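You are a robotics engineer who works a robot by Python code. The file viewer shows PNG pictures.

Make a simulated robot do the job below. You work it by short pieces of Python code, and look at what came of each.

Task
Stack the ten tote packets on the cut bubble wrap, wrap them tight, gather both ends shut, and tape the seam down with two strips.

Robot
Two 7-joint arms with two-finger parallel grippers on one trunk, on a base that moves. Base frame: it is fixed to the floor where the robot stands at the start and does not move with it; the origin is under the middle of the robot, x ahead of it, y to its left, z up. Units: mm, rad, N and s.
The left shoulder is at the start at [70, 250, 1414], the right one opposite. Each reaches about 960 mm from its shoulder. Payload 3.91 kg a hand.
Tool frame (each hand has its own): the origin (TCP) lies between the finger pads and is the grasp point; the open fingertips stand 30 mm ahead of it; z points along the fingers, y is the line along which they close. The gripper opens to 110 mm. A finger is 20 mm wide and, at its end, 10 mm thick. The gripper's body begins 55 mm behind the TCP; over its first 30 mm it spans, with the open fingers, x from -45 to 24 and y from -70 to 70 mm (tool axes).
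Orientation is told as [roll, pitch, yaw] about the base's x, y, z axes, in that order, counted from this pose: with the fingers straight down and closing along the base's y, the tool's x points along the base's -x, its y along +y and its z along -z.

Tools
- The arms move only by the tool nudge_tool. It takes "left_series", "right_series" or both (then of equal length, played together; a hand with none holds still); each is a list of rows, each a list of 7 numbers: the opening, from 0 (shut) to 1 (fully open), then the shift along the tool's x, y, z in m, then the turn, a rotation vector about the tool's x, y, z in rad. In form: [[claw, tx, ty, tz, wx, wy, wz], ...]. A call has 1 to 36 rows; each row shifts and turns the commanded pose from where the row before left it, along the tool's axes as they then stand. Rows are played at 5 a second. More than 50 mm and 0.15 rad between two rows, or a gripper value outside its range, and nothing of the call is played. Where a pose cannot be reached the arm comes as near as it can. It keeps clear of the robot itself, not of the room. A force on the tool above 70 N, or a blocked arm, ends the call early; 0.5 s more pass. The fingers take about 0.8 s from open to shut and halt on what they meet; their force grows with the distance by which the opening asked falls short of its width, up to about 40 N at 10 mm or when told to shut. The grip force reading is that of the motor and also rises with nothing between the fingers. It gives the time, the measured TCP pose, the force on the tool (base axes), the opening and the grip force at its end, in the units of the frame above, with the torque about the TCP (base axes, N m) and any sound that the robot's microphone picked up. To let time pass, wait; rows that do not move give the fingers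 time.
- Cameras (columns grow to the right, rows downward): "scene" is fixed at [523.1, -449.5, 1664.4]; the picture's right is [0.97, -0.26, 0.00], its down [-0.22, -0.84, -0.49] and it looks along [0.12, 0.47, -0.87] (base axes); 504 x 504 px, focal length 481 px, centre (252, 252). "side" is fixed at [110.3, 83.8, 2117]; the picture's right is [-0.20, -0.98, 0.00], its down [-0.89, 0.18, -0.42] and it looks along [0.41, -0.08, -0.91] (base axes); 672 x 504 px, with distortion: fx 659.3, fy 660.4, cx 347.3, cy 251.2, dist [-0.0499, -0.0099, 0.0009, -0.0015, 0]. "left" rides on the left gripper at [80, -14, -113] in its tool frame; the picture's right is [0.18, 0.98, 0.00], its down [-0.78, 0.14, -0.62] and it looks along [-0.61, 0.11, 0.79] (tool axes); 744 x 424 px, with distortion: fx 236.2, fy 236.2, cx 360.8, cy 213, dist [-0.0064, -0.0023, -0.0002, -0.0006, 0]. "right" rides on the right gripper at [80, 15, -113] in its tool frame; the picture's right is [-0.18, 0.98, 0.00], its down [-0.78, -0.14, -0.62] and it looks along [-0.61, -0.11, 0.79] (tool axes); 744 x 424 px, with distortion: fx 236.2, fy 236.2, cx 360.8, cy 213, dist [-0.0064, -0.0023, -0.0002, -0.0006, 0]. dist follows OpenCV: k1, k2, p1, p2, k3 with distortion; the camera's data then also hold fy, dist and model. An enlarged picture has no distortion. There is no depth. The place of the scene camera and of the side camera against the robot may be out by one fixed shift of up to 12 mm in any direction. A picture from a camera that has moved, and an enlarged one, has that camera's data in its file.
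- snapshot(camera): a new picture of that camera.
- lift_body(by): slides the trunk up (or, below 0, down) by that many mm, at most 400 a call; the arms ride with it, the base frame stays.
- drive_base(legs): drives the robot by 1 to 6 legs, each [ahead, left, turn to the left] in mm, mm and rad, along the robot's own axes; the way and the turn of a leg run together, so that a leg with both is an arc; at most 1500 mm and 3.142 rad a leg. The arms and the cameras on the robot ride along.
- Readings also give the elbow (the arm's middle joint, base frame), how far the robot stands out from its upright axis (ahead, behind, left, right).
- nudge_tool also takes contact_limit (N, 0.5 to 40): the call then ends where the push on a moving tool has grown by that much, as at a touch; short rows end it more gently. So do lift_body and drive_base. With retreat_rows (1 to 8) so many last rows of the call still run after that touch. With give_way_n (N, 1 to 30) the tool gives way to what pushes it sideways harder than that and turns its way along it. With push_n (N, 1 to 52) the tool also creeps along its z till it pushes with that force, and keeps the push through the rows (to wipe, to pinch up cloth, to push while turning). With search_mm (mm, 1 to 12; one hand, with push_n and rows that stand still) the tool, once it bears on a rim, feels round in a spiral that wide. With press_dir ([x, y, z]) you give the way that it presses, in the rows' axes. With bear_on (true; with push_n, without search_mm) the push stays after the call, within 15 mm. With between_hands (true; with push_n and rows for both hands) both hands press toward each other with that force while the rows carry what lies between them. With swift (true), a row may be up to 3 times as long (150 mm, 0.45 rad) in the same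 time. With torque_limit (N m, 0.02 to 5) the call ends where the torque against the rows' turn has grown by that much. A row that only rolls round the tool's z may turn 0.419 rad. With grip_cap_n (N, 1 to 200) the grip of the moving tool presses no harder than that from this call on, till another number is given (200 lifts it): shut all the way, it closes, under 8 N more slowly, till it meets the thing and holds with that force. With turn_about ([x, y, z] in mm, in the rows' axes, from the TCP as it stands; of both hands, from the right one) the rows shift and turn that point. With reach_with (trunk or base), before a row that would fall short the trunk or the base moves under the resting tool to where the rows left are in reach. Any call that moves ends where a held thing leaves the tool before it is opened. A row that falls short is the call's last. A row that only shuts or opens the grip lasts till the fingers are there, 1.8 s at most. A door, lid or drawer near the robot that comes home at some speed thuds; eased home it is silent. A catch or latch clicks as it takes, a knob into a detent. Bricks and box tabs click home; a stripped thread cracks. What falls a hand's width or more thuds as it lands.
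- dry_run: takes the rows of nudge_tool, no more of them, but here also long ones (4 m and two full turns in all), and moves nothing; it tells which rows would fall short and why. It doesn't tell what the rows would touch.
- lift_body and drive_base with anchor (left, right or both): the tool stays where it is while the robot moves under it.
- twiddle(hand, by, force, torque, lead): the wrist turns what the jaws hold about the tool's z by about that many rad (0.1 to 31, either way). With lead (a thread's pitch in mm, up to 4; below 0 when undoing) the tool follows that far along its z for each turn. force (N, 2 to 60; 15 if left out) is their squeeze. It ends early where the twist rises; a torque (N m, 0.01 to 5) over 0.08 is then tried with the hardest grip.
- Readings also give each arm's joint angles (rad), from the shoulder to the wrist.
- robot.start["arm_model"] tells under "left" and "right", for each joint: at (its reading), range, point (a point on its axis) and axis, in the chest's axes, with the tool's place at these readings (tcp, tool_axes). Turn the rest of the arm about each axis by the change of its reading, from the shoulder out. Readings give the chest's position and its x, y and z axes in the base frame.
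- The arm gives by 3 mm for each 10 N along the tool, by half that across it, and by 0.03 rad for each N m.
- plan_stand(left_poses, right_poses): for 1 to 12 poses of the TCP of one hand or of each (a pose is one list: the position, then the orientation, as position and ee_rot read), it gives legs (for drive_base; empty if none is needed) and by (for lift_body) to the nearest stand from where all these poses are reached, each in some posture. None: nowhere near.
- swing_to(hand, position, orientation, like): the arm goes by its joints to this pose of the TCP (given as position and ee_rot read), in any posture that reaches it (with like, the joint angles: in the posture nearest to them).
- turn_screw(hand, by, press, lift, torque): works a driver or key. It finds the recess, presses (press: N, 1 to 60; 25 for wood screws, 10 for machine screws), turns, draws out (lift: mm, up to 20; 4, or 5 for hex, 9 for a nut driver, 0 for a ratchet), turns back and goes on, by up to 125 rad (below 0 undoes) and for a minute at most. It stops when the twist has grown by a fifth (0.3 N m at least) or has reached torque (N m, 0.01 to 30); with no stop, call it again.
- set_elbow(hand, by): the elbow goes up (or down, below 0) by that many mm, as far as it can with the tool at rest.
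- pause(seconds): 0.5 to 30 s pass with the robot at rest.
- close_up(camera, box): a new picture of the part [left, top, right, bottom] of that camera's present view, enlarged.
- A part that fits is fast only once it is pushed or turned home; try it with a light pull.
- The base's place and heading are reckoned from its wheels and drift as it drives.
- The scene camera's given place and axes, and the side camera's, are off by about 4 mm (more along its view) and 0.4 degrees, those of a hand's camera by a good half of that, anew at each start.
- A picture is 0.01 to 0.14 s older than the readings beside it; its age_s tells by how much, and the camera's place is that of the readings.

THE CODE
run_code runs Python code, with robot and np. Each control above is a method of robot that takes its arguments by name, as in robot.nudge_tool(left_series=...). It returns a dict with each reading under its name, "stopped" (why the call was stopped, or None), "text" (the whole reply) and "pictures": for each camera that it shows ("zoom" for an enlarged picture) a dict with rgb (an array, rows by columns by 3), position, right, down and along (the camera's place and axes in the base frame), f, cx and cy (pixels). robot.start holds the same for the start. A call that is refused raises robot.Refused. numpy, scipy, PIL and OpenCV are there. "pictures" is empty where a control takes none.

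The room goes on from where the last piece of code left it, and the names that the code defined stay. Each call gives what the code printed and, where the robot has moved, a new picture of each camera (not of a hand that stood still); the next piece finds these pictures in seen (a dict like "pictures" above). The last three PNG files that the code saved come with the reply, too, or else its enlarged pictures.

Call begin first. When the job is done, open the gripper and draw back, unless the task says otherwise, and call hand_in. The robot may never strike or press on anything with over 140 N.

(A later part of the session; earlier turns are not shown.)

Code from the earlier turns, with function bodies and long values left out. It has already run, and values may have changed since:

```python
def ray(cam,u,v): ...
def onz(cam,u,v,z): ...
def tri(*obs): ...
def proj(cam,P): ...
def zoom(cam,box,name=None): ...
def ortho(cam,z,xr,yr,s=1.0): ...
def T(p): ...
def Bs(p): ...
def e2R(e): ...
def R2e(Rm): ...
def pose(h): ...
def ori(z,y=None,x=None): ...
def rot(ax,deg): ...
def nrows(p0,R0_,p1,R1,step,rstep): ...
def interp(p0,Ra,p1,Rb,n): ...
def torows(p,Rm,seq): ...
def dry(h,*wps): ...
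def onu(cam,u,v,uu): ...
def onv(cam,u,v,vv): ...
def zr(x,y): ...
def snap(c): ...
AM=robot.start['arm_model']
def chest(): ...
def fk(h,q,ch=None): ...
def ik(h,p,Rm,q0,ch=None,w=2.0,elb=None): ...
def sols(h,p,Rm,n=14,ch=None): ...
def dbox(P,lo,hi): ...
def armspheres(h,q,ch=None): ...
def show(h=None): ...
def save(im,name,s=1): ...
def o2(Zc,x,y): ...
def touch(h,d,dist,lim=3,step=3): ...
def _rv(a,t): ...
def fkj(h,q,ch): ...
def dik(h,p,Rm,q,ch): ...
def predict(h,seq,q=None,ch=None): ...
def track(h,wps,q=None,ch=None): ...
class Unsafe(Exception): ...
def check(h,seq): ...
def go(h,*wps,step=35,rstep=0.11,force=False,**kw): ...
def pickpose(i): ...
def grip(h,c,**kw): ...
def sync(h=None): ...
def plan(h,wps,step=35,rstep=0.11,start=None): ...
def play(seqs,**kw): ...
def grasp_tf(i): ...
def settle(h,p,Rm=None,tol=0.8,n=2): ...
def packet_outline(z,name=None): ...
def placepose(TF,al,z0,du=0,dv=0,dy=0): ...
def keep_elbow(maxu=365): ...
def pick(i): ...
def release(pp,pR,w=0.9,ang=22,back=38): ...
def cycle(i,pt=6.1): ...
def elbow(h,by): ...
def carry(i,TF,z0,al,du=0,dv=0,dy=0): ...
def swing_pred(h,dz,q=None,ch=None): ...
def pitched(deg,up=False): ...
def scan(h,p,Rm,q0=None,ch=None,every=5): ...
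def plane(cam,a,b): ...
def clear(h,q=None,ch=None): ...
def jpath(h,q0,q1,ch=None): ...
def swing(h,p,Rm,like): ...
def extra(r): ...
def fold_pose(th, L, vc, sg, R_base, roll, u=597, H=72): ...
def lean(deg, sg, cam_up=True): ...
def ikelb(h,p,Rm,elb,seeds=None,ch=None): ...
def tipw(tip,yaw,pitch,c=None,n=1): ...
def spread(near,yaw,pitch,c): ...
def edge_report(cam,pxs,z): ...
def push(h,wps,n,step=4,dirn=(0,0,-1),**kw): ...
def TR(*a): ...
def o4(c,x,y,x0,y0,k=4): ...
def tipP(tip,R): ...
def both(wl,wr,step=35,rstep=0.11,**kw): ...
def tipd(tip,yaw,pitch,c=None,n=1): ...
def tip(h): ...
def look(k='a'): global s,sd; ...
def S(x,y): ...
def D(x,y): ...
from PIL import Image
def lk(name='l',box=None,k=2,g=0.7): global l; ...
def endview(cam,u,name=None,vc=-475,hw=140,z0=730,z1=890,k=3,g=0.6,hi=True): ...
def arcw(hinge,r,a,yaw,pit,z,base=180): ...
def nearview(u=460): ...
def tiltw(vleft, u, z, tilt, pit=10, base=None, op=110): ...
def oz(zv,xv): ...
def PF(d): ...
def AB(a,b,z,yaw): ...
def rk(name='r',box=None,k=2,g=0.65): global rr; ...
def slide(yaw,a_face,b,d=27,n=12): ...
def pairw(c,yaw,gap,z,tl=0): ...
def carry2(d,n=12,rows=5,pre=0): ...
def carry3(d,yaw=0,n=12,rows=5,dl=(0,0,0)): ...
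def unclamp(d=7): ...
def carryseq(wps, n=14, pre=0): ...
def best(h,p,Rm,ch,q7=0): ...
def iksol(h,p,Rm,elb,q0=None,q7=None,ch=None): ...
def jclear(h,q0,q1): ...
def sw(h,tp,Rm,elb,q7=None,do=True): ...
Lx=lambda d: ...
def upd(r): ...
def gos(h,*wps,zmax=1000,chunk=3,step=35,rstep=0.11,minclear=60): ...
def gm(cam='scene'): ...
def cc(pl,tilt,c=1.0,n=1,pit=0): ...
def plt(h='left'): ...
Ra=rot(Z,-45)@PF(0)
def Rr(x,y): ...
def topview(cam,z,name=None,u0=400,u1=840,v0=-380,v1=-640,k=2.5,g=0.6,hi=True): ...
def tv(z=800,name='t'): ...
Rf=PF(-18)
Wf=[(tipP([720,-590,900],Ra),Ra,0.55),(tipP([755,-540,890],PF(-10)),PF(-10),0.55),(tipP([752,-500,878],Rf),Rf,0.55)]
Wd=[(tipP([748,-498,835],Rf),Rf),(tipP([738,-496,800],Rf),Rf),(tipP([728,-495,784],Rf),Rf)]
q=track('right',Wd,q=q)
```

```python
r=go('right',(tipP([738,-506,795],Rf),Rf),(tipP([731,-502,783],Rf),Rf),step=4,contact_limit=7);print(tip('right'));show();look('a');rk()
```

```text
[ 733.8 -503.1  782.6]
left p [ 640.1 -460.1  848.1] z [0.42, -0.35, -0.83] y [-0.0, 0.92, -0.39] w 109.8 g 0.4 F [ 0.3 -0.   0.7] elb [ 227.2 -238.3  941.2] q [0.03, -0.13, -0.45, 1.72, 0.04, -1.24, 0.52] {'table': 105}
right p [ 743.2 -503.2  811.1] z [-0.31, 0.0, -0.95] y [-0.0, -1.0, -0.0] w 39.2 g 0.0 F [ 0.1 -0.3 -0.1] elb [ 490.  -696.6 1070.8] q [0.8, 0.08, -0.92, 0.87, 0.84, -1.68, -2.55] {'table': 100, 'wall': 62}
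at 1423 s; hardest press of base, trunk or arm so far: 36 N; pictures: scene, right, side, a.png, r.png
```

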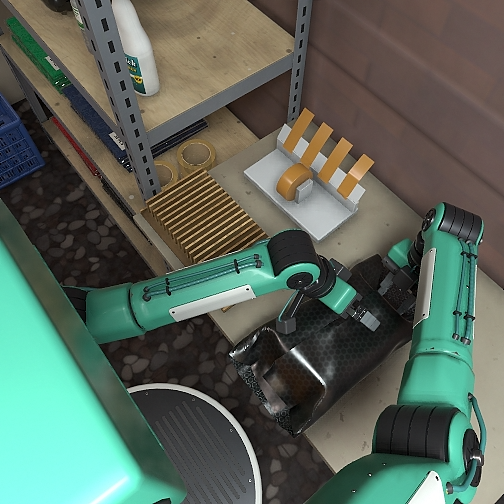

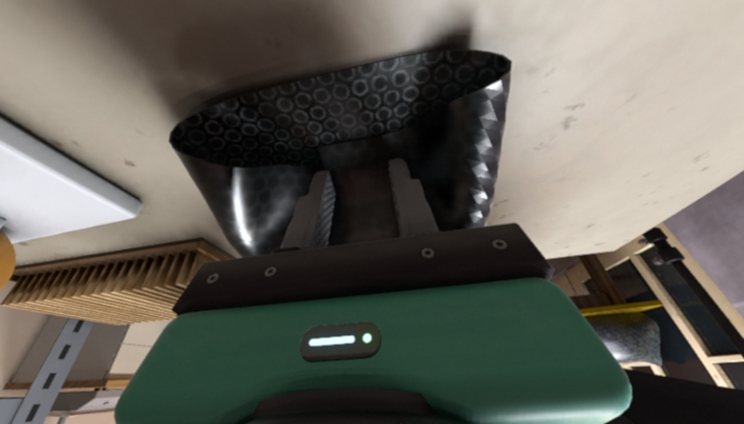

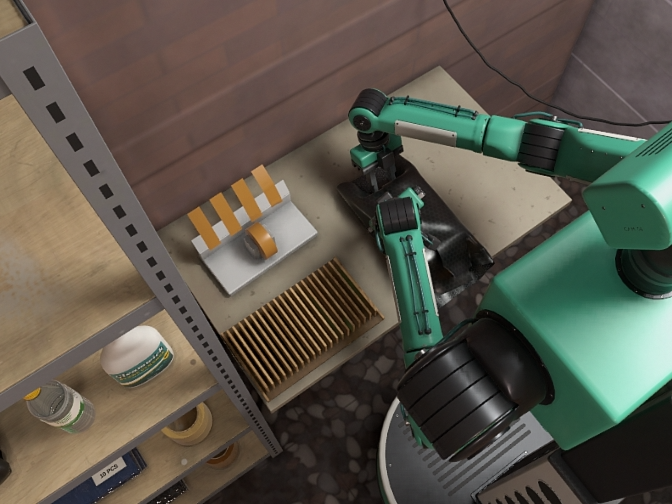

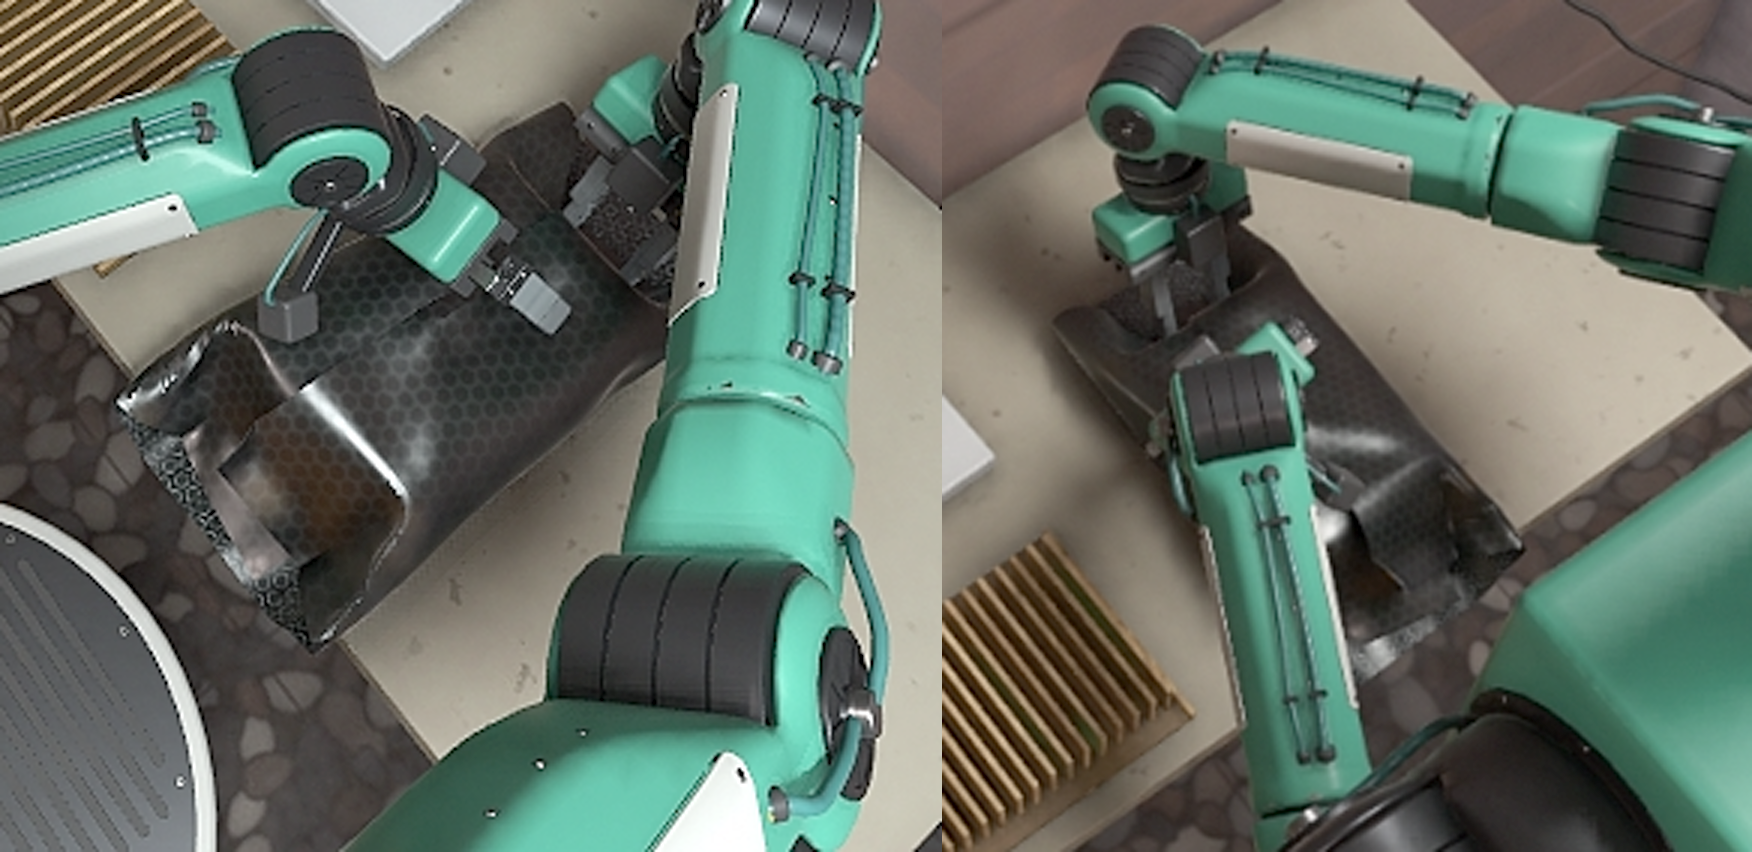

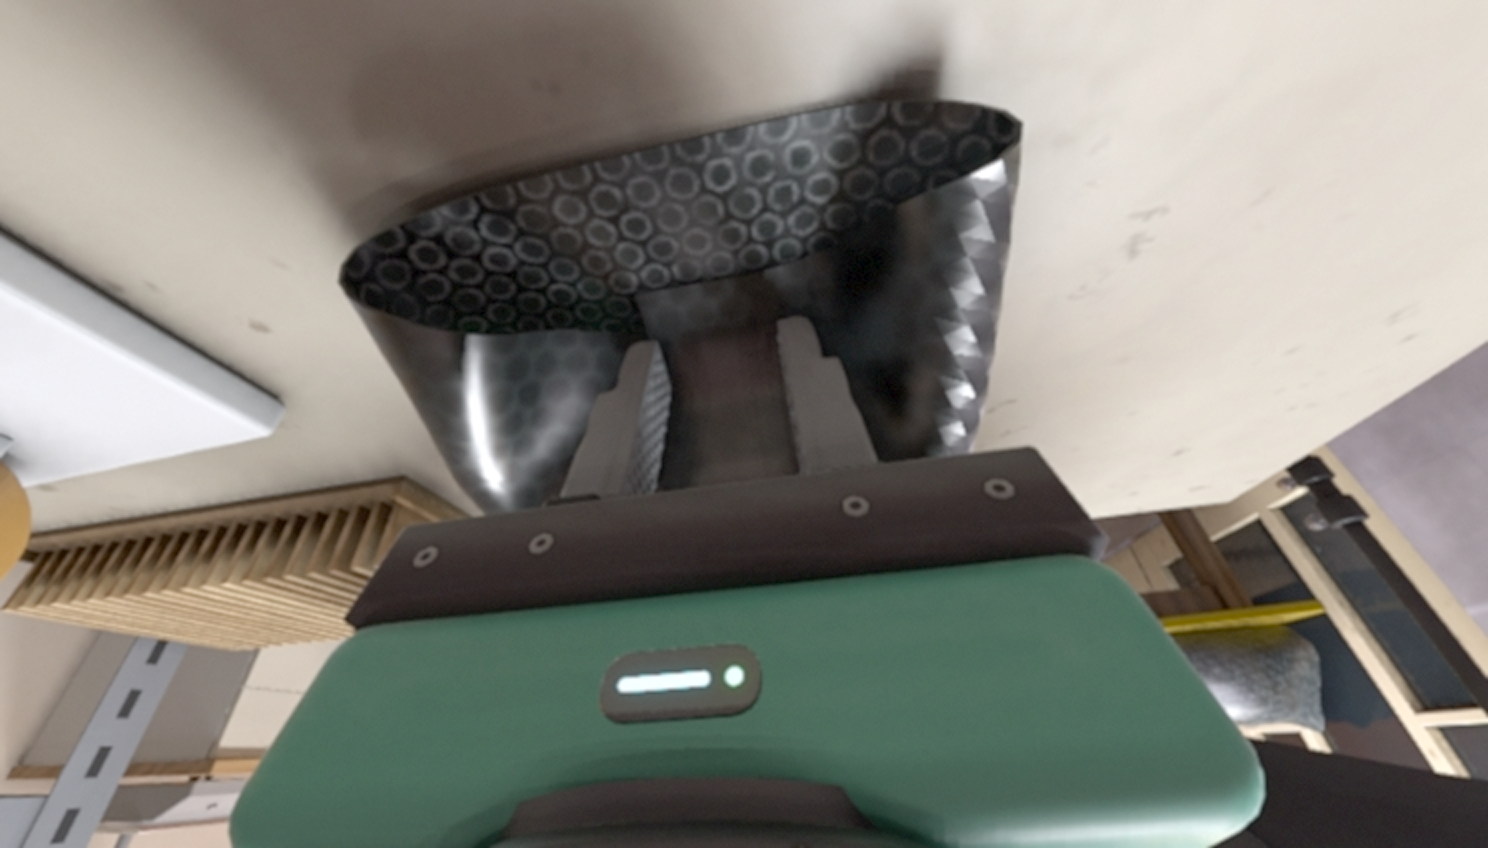

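```python
go('right',(tipP([732,-497,786],Rf),Rf,0.5,2),step=4)
r=go('right',(tipP([718,-497,787],Rf),Rf),step=2.5,contact_limit=1.6);print(tip('right'));show();rk();look('a')
```

```text
[ 718.1 -497.2  786. ]
left p [ 640.1 -460.2  848.1] z [0.42, -0.35, -0.84] y [-0.0, 0.92, -0.39] w 109.8 g 0.3 F [-0.6  0.3  0. ] elb [ 227.2 -238.3  941.2] q [0.03, -0.13, -0.45, 1.72, 0.04, -1.24, 0.52] {'table': 105}
right p [ 727.4 -497.3  814.5] z [-0.31, 0.0, -0.95] y [-0.0, -1.0, -0.0] w 55.0 g 0.0 F [ 0.3 -0.1  0.5] elb [ 479.2 -701.7 1059.4] q [0.77, 0.1, -0.93, 0.95, 0.83, -1.7, -2.51] {'table': 102, 'wall': 77}
at 1425 s; hardest press of base, trunk or arm so far: 36 N; pictures: scene, right, side, r.png, a.png
```

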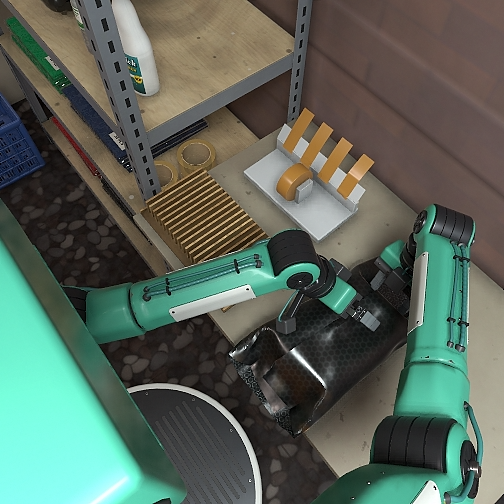

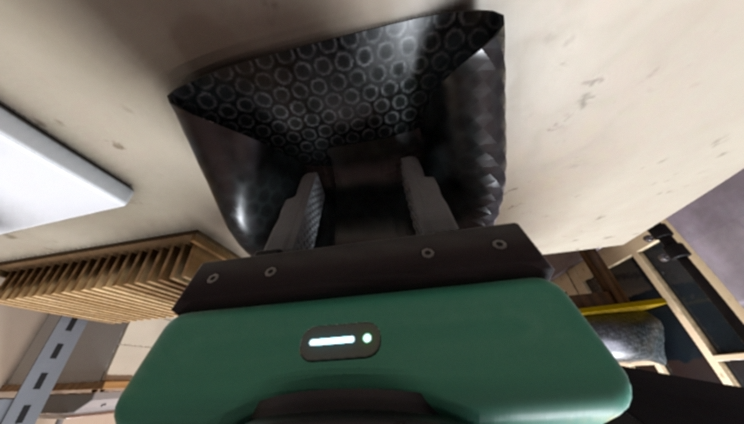

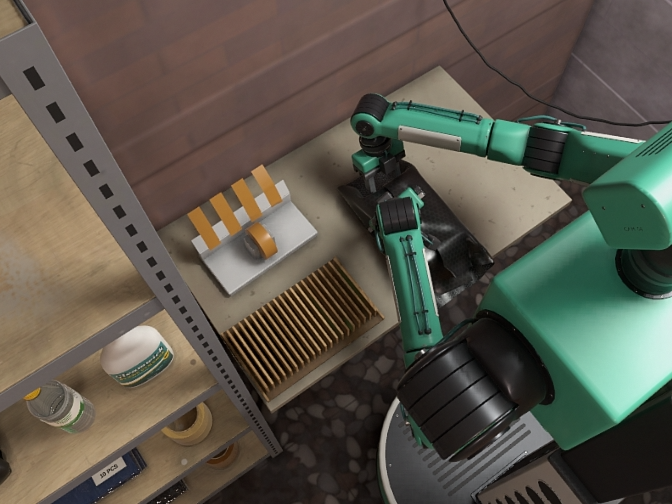

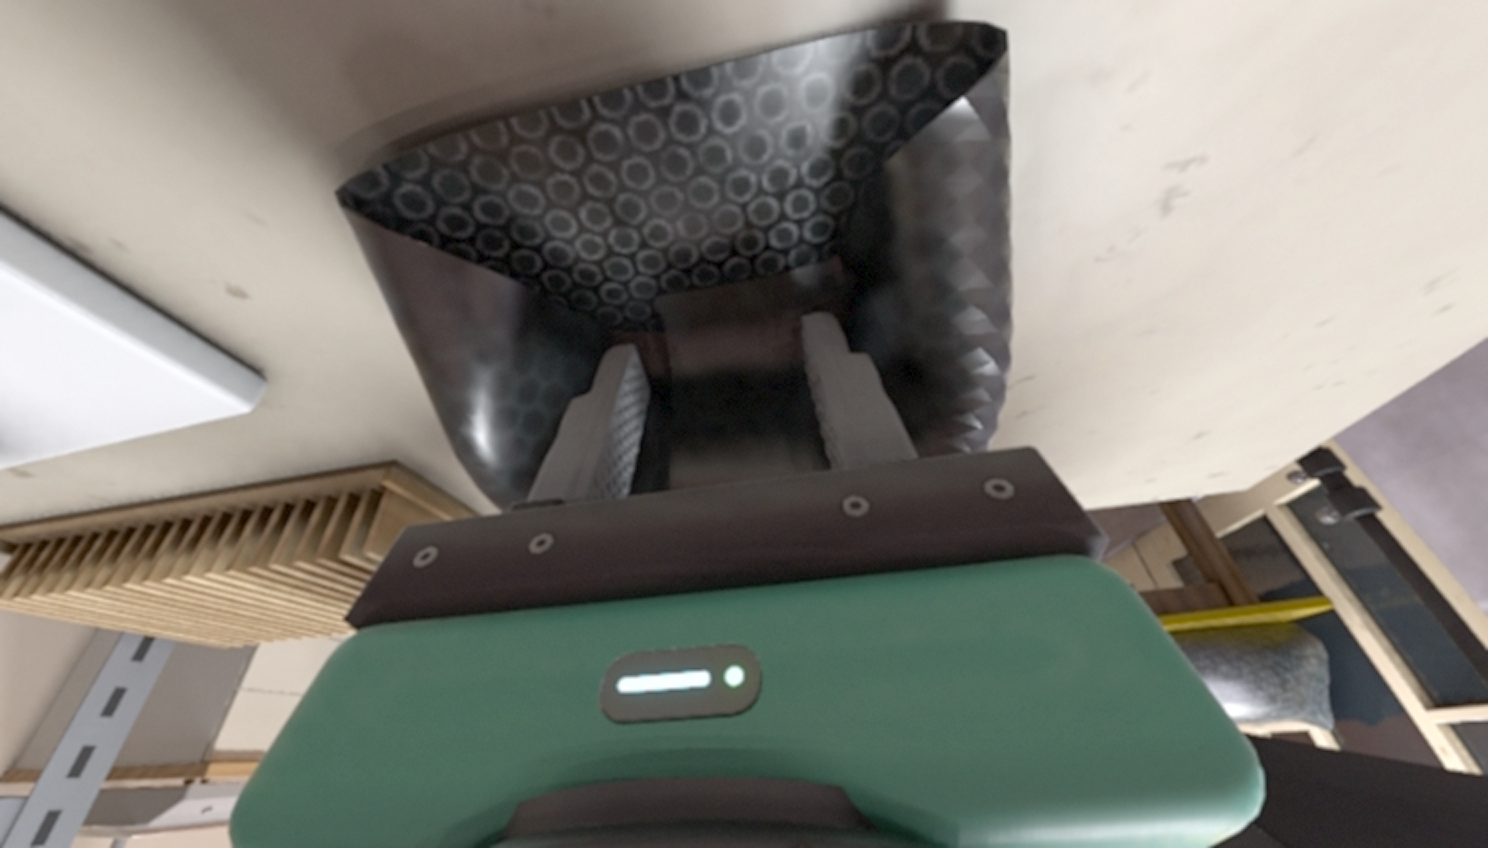

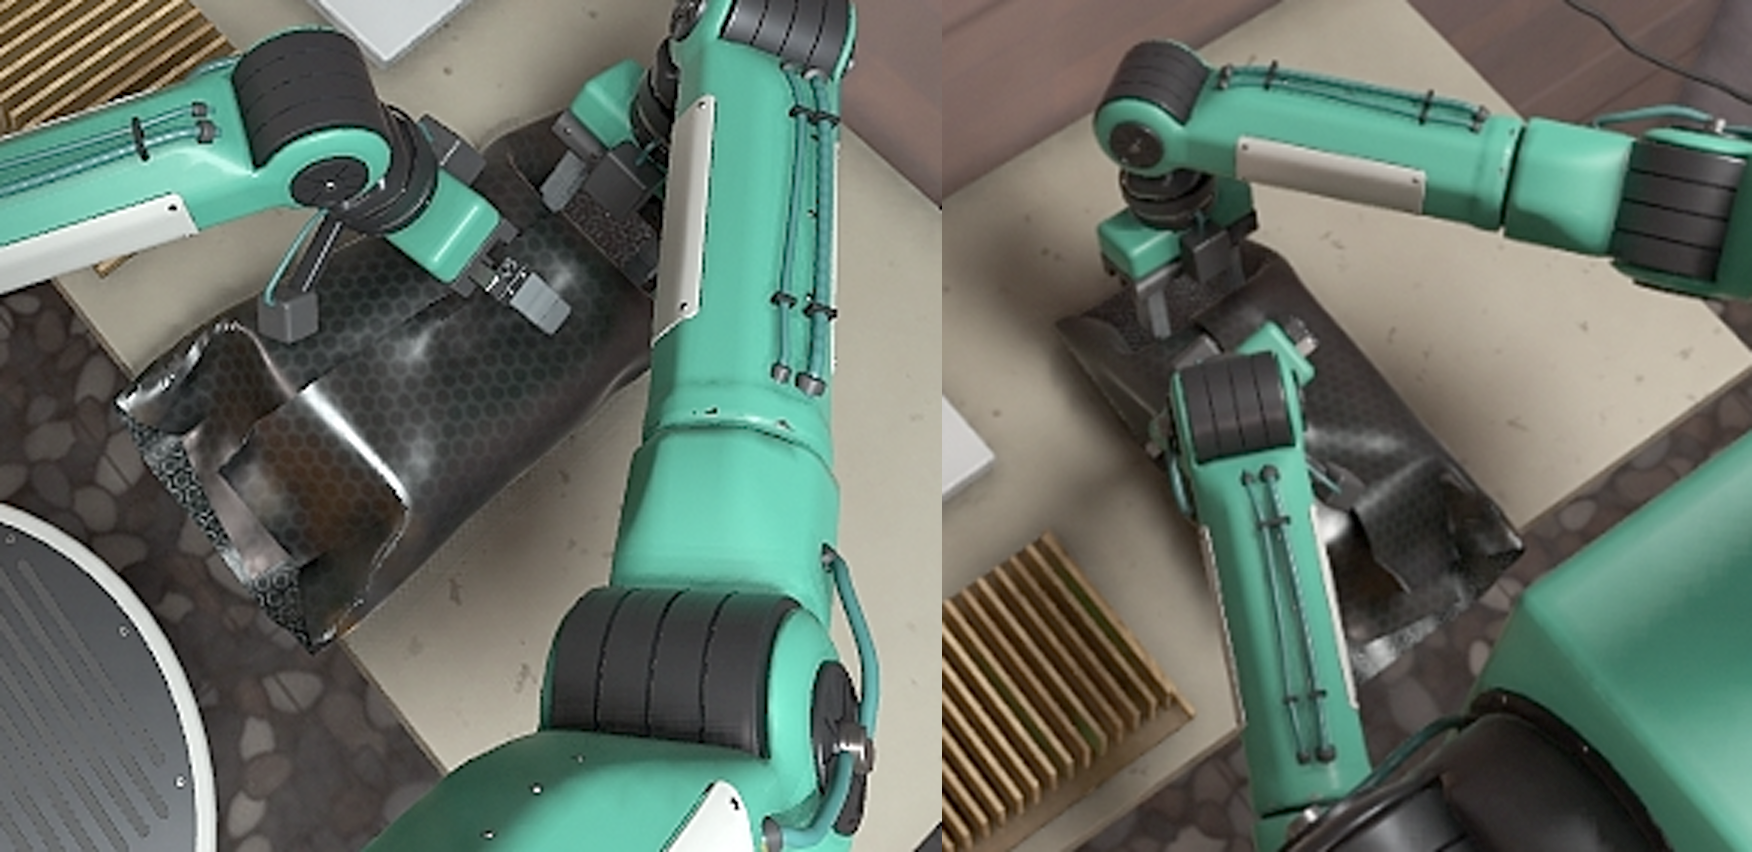

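```python
go('right',(tipP([720,-496,782],Rf),Rf,0.5,1),(tipP([720,-495,782],Rf),Rf,0.92,8),step=4);print(tip('right'));show();rk();look('a')
```

```text
[ 719.3 -495.2  781.1]
left p [ 640.1 -460.2  848.1] z [0.42, -0.35, -0.84] y [-0.0, 0.92, -0.39] w 109.8 g 0.1 F [ 0.2 -0.5 -0.2] elb [ 227.2 -238.3  941.2] q [0.03, -0.13, -0.45, 1.72, 0.04, -1.24, 0.52] {'table': 105}
right p [ 728.6 -495.1  809.6] z [-0.31, -0.0, -0.95] y [-0.0, -1.0, 0.0] w 101.0 g 0.1 F [-0.4  0.8 -0.8] elb [ 483.6 -698.3 1060.8] q [0.78, 0.09, -0.93, 0.92, 0.83, -1.69, -2.52] {'table': 98, 'wall': 75}
at 1433 s; hardest press of base, trunk or arm so far: 36 N; pictures: scene, right, side, r.png, a.png
```

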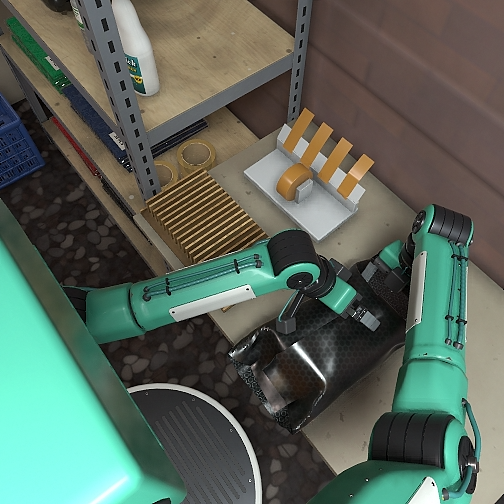

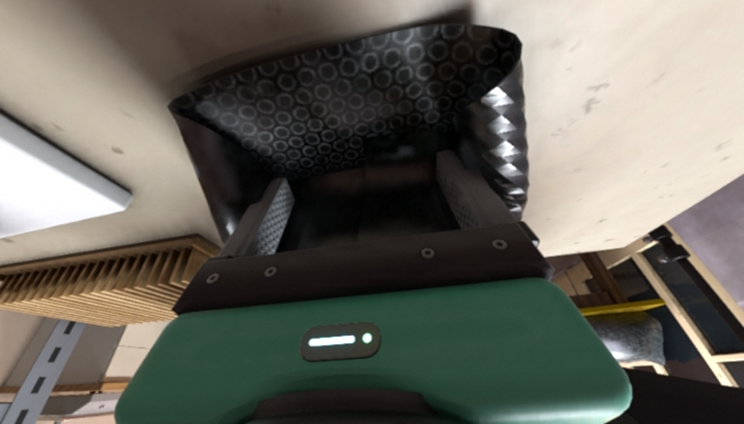

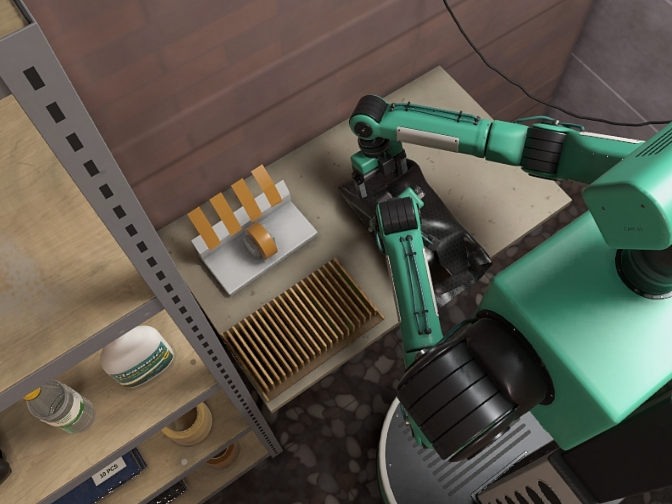

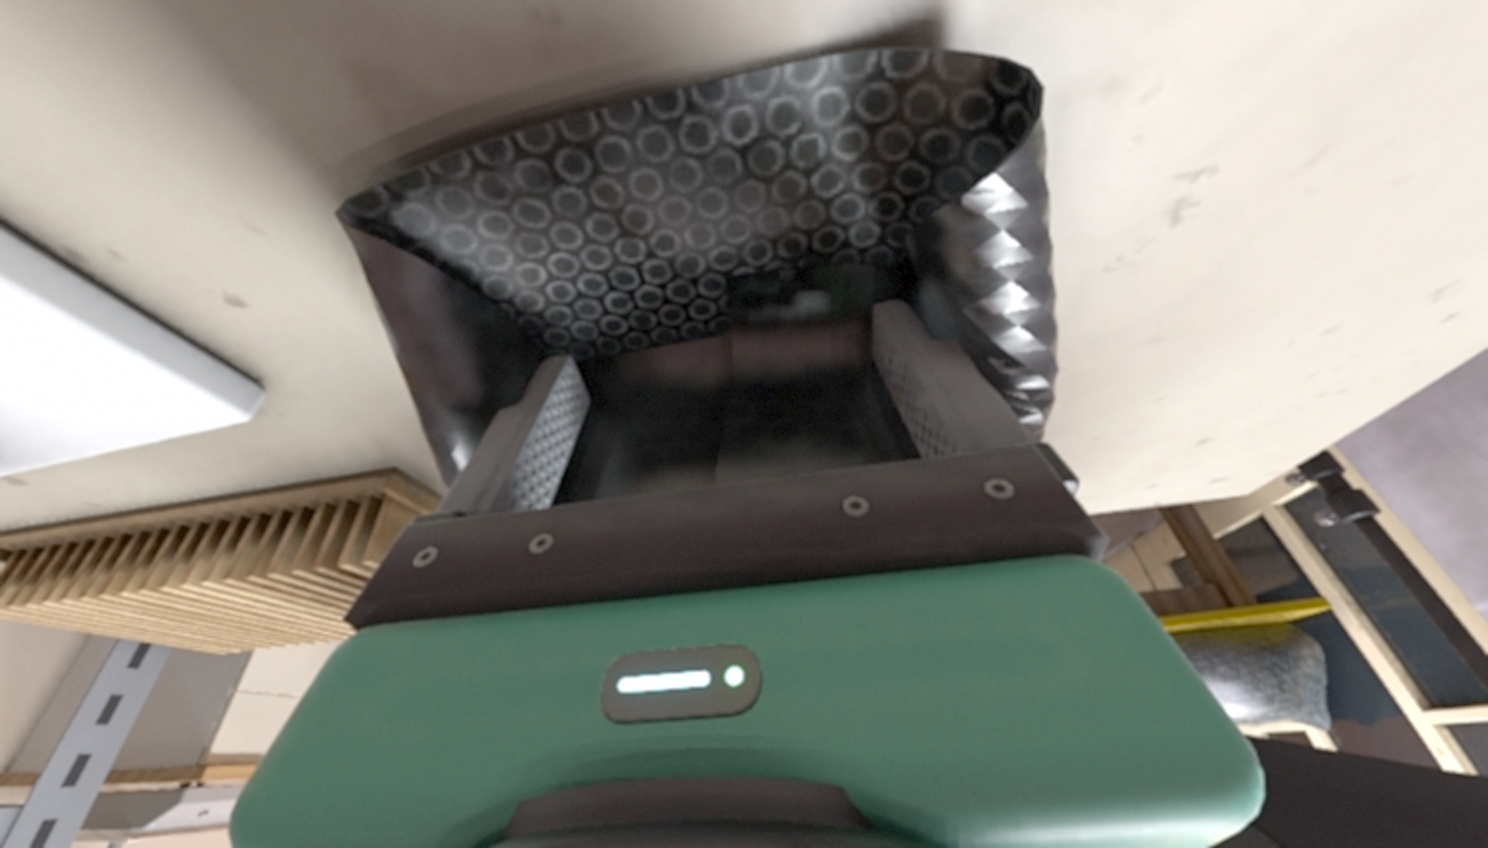

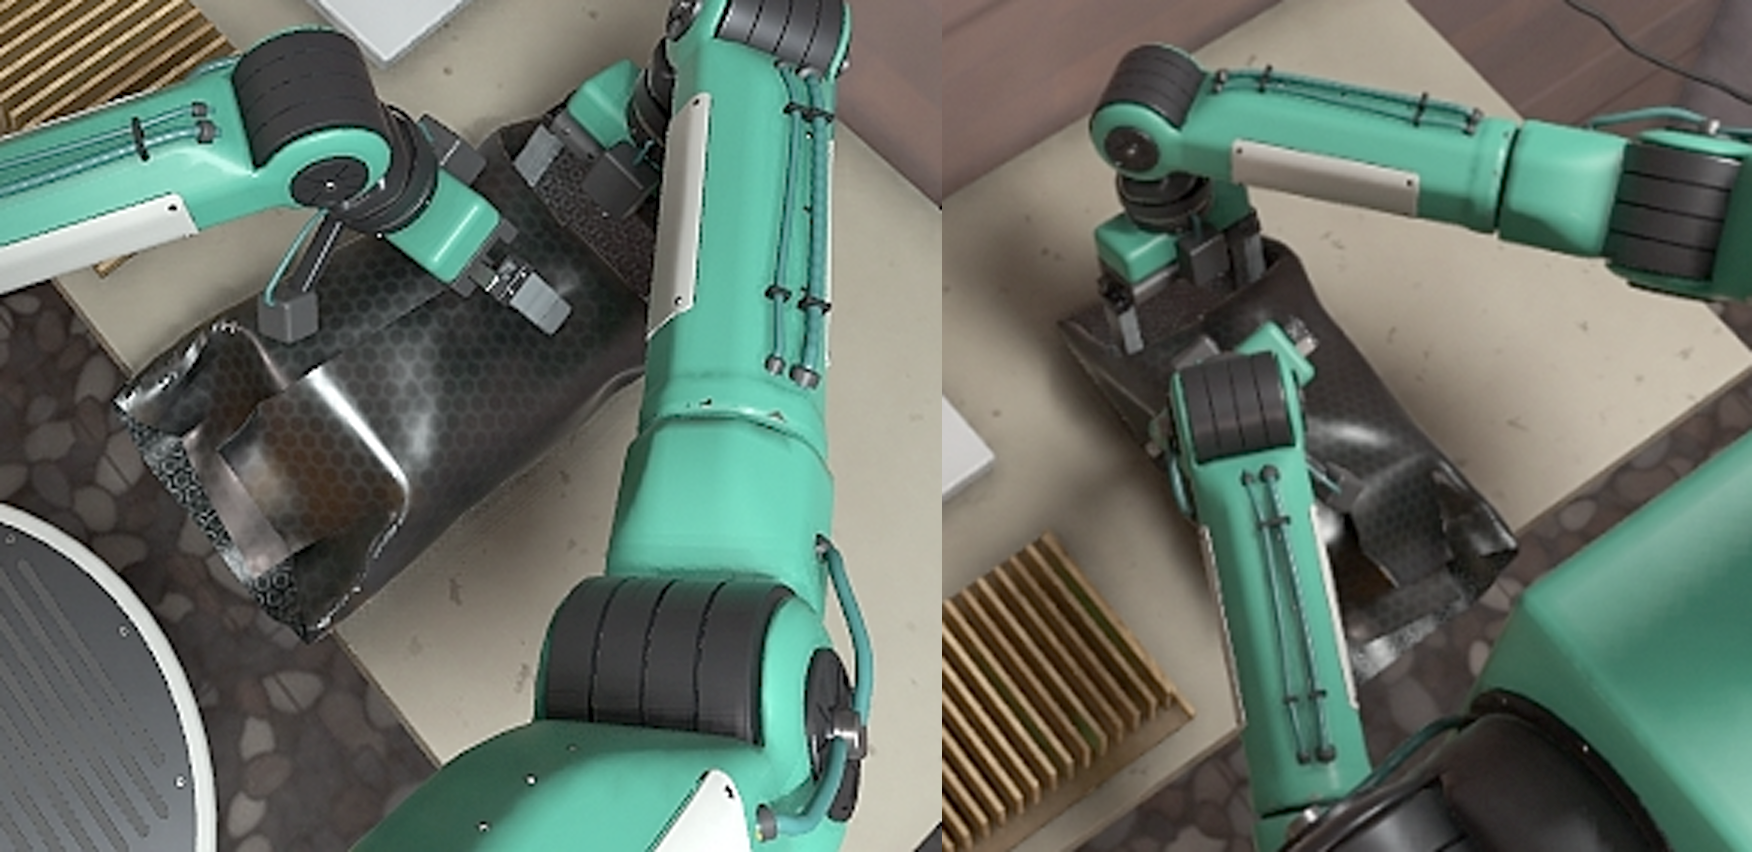

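```python
go('right',(tipP([719,-492,781],Rf),Rf,0.45,4),step=4);rk();Image.open('r.png').save('r0.png')
go('right',(tipP([735,-495,800],Rf),Rf),(tipP([752,-497,860],Rf),Rf),step=15);show();rk();look('a')
```

```text
left p [ 640.1 -460.2  848.1] z [0.42, -0.35, -0.84] y [-0.0, 0.92, -0.39] w 109.8 g 0.3 F [ 0.3  0.6 -0.1] elb [ 227.2 -238.3  941.2] q [0.03, -0.13, -0.45, 1.72, 0.04, -1.24, 0.52] {'table': 105}
right p [ 761.8 -496.2  888.3] z [-0.31, -0.0, -0.95] y [0.0, -1.0, 0.0] w 49.4 g 0.1 F [ 0.2  0.5 -0.2] elb [ 507.8 -701.3 1090.1] q [0.88, 0.09, -0.9, 0.96, 0.87, -1.81, -2.5] {'wall': 42}
at 1438 s; hardest press of base, trunk or arm so far: 36 N; pictures: scene, right, side, r0.png, r.png, a.png
```

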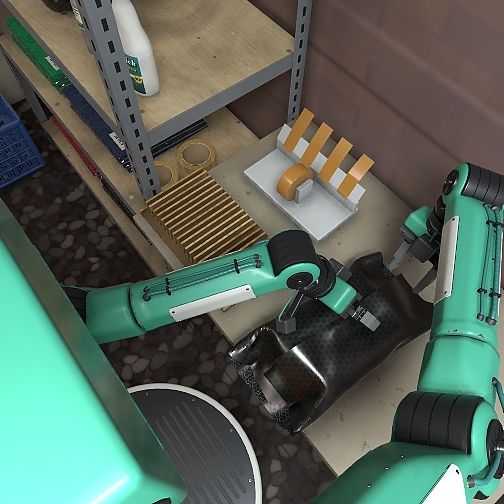

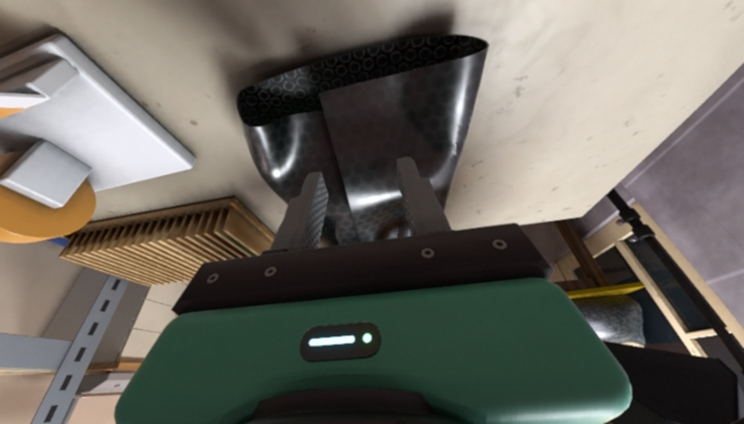

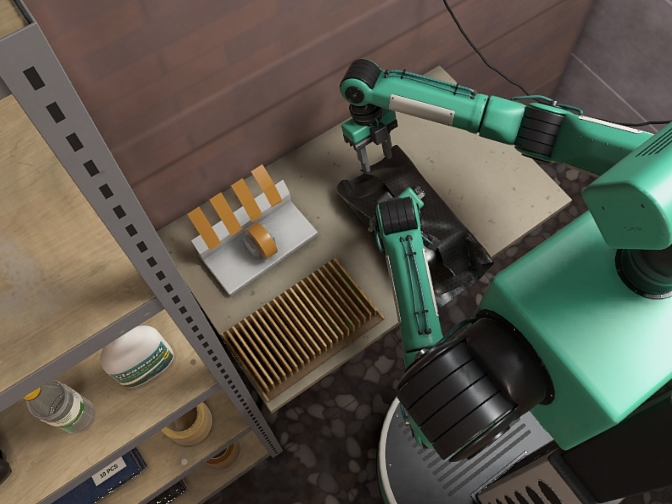

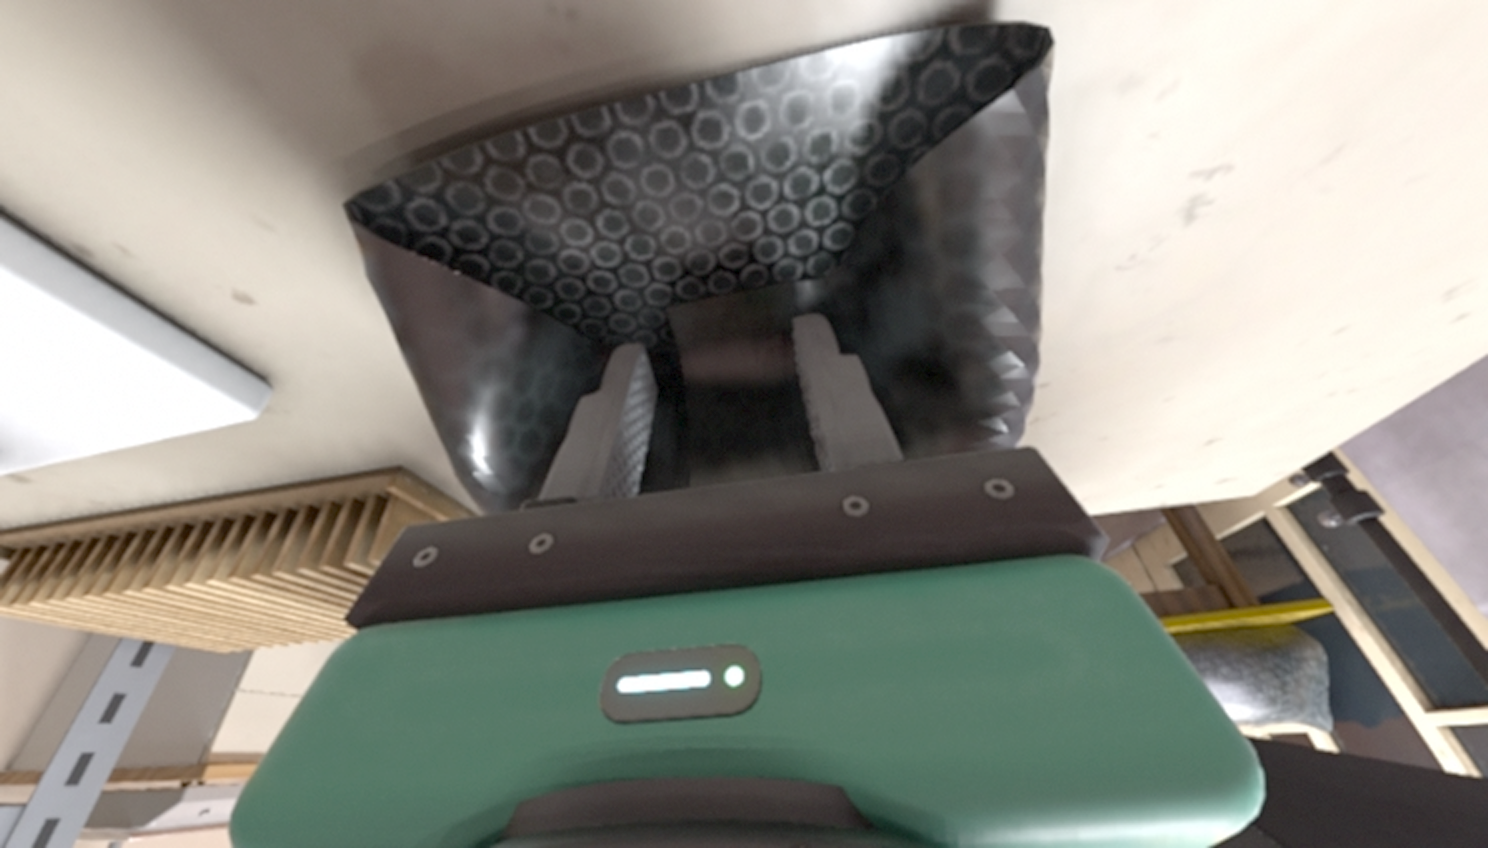

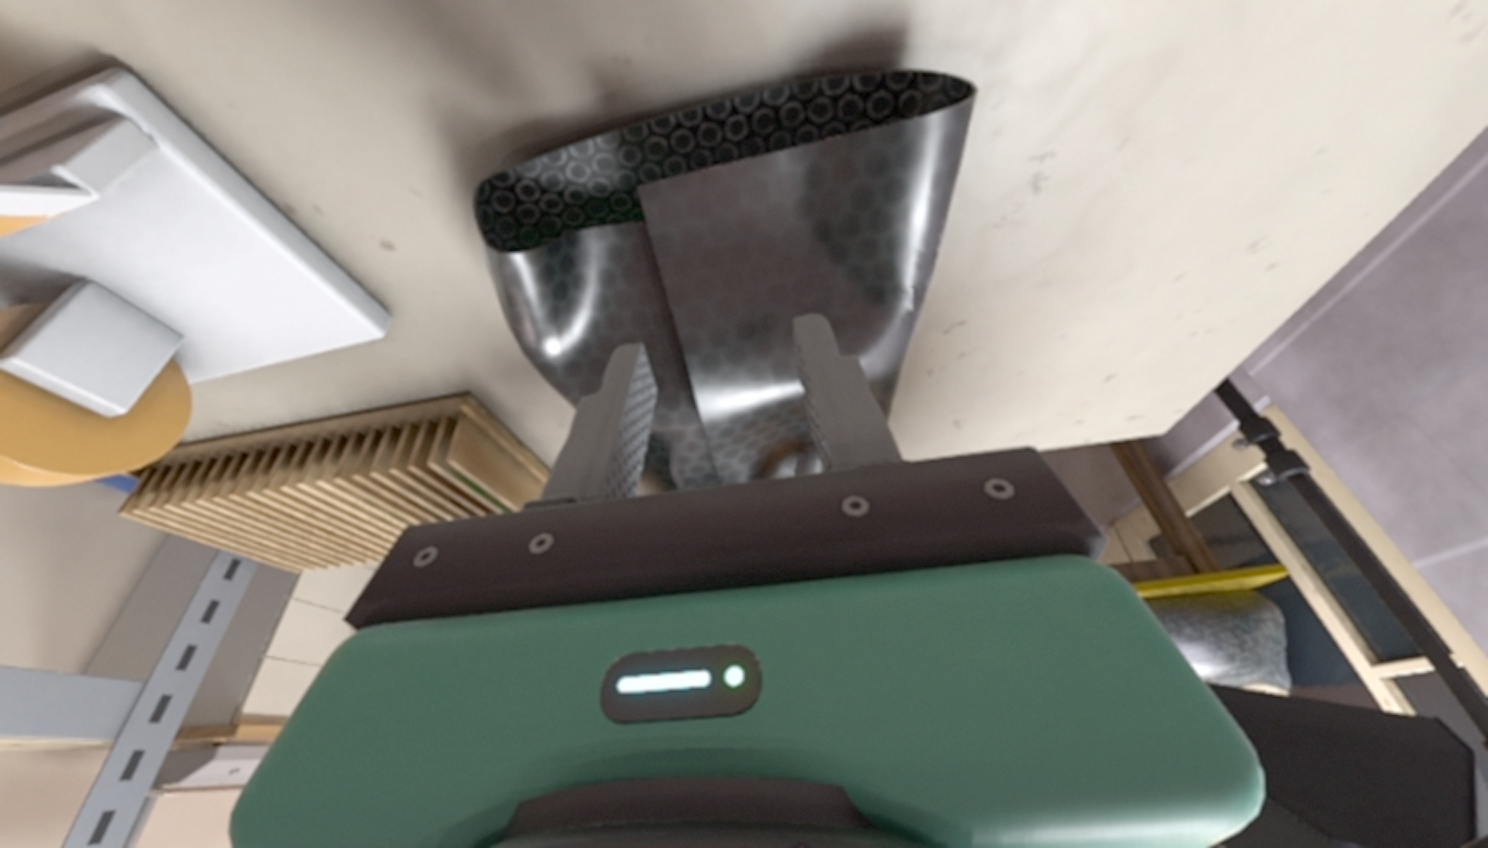

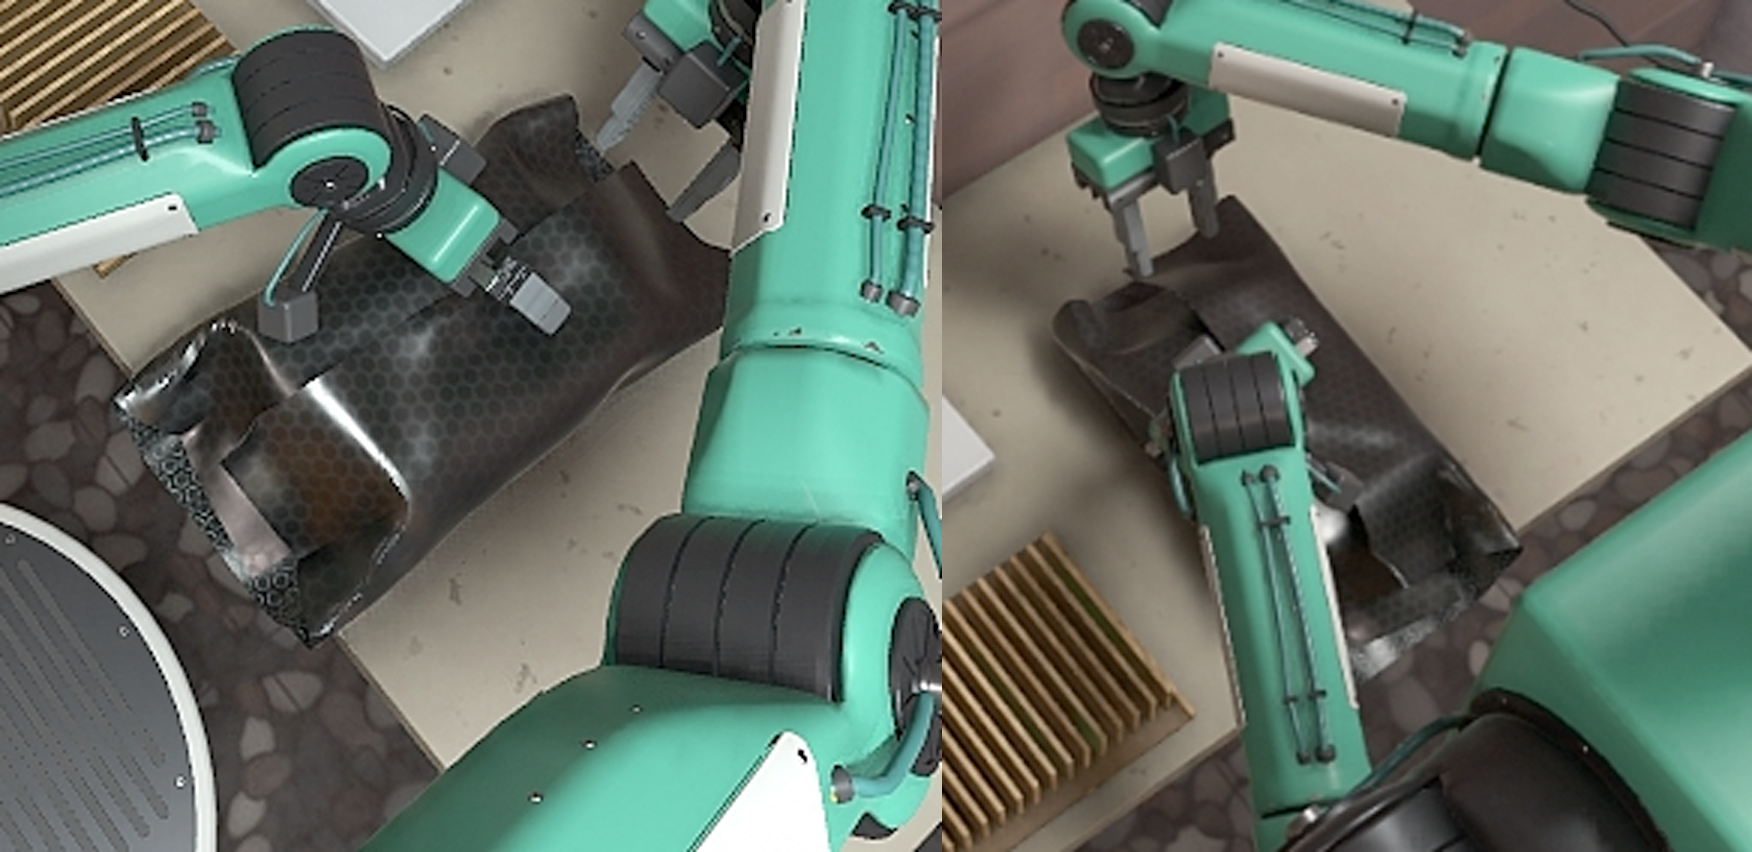

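```python
Re=PF(-10)
We=[(tipP([757,-577,862],Re),Re,0.7,3),(tipP([752,-577,825],Re),Re),(tipP([742,-577,795],Re),Re),(tipP([733,-577,779],Re),Re)]
track('right',We)
gos('right',We[0],step=25,chunk=8,zmax=1130)
r=go('right',*We[1:],step=5,contact_limit=7);print(tip('right'));show();rk();look('a')
```

```text
[ 762.2 -577.   891.5] err 0.0 [0.81, 0.28, -0.87, 1.18, 0.84, -1.75, -2.52] elb [ 483.  -776.7 1078.1] wr [ 795.2 -577.1 1078.7] {'wall': 45}
   [ 757.2 -577.   854.5] err 0.0 [0.78, 0.27, -0.89, 1.12, 0.82, -1.68, -2.55] elb [ 475.7 -771.2 1068.1] wr [ 790.2 -577.1 1041.7] {'wall': 55}
   [ 747.2 -577.   824.5] err 0.0 [0.74, 0.26, -0.9, 1.09, 0.81, -1.63, -2.56] elb [ 466.6 -768.9 1058.2] wr [ 780.2 -577.1 1011.7] {'table': 112, 'wall': 67}
   [ 738.2 -577.   808.5] err 0.3 [0.72, 0.27, -0.91, 1.1, 0.8, -1.61, -2.56] elb [ 459.5 -769.8 1051.7] wr [ 771.  -577.1  995.8] {'table': 96, 'wall': 76}
[ 732.2 -576.9  778.3]
left p [ 640.1 -460.5  848.1] z [0.42, -0.35, -0.84] y [-0.0, 0.92, -0.39] w 109.8 g 0.3 F [-0.2  1.  -0.1] elb [ 227.2 -238.3  941.2] q [0.03, -0.13, -0.45, 1.72, 0.04, -1.24, 0.52] {'table': 104}
right p [ 737.5 -576.9  807.8] z [-0.18, 0.0, -0.98] y [0.0, -1.0, -0.0] w 76.3 g 0.1 F [-0.7  0.1  0.4] elb [ 458.5 -771.4 1050.3] q [0.72, 0.28, -0.91, 1.11, 0.8, -1.61, -2.55] {'table': 97, 'wall': 79}
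at 1444 s; hardest press of base, trunk or arm so far: 36 N; pictures: scene, right, side, r.png, a.png
```

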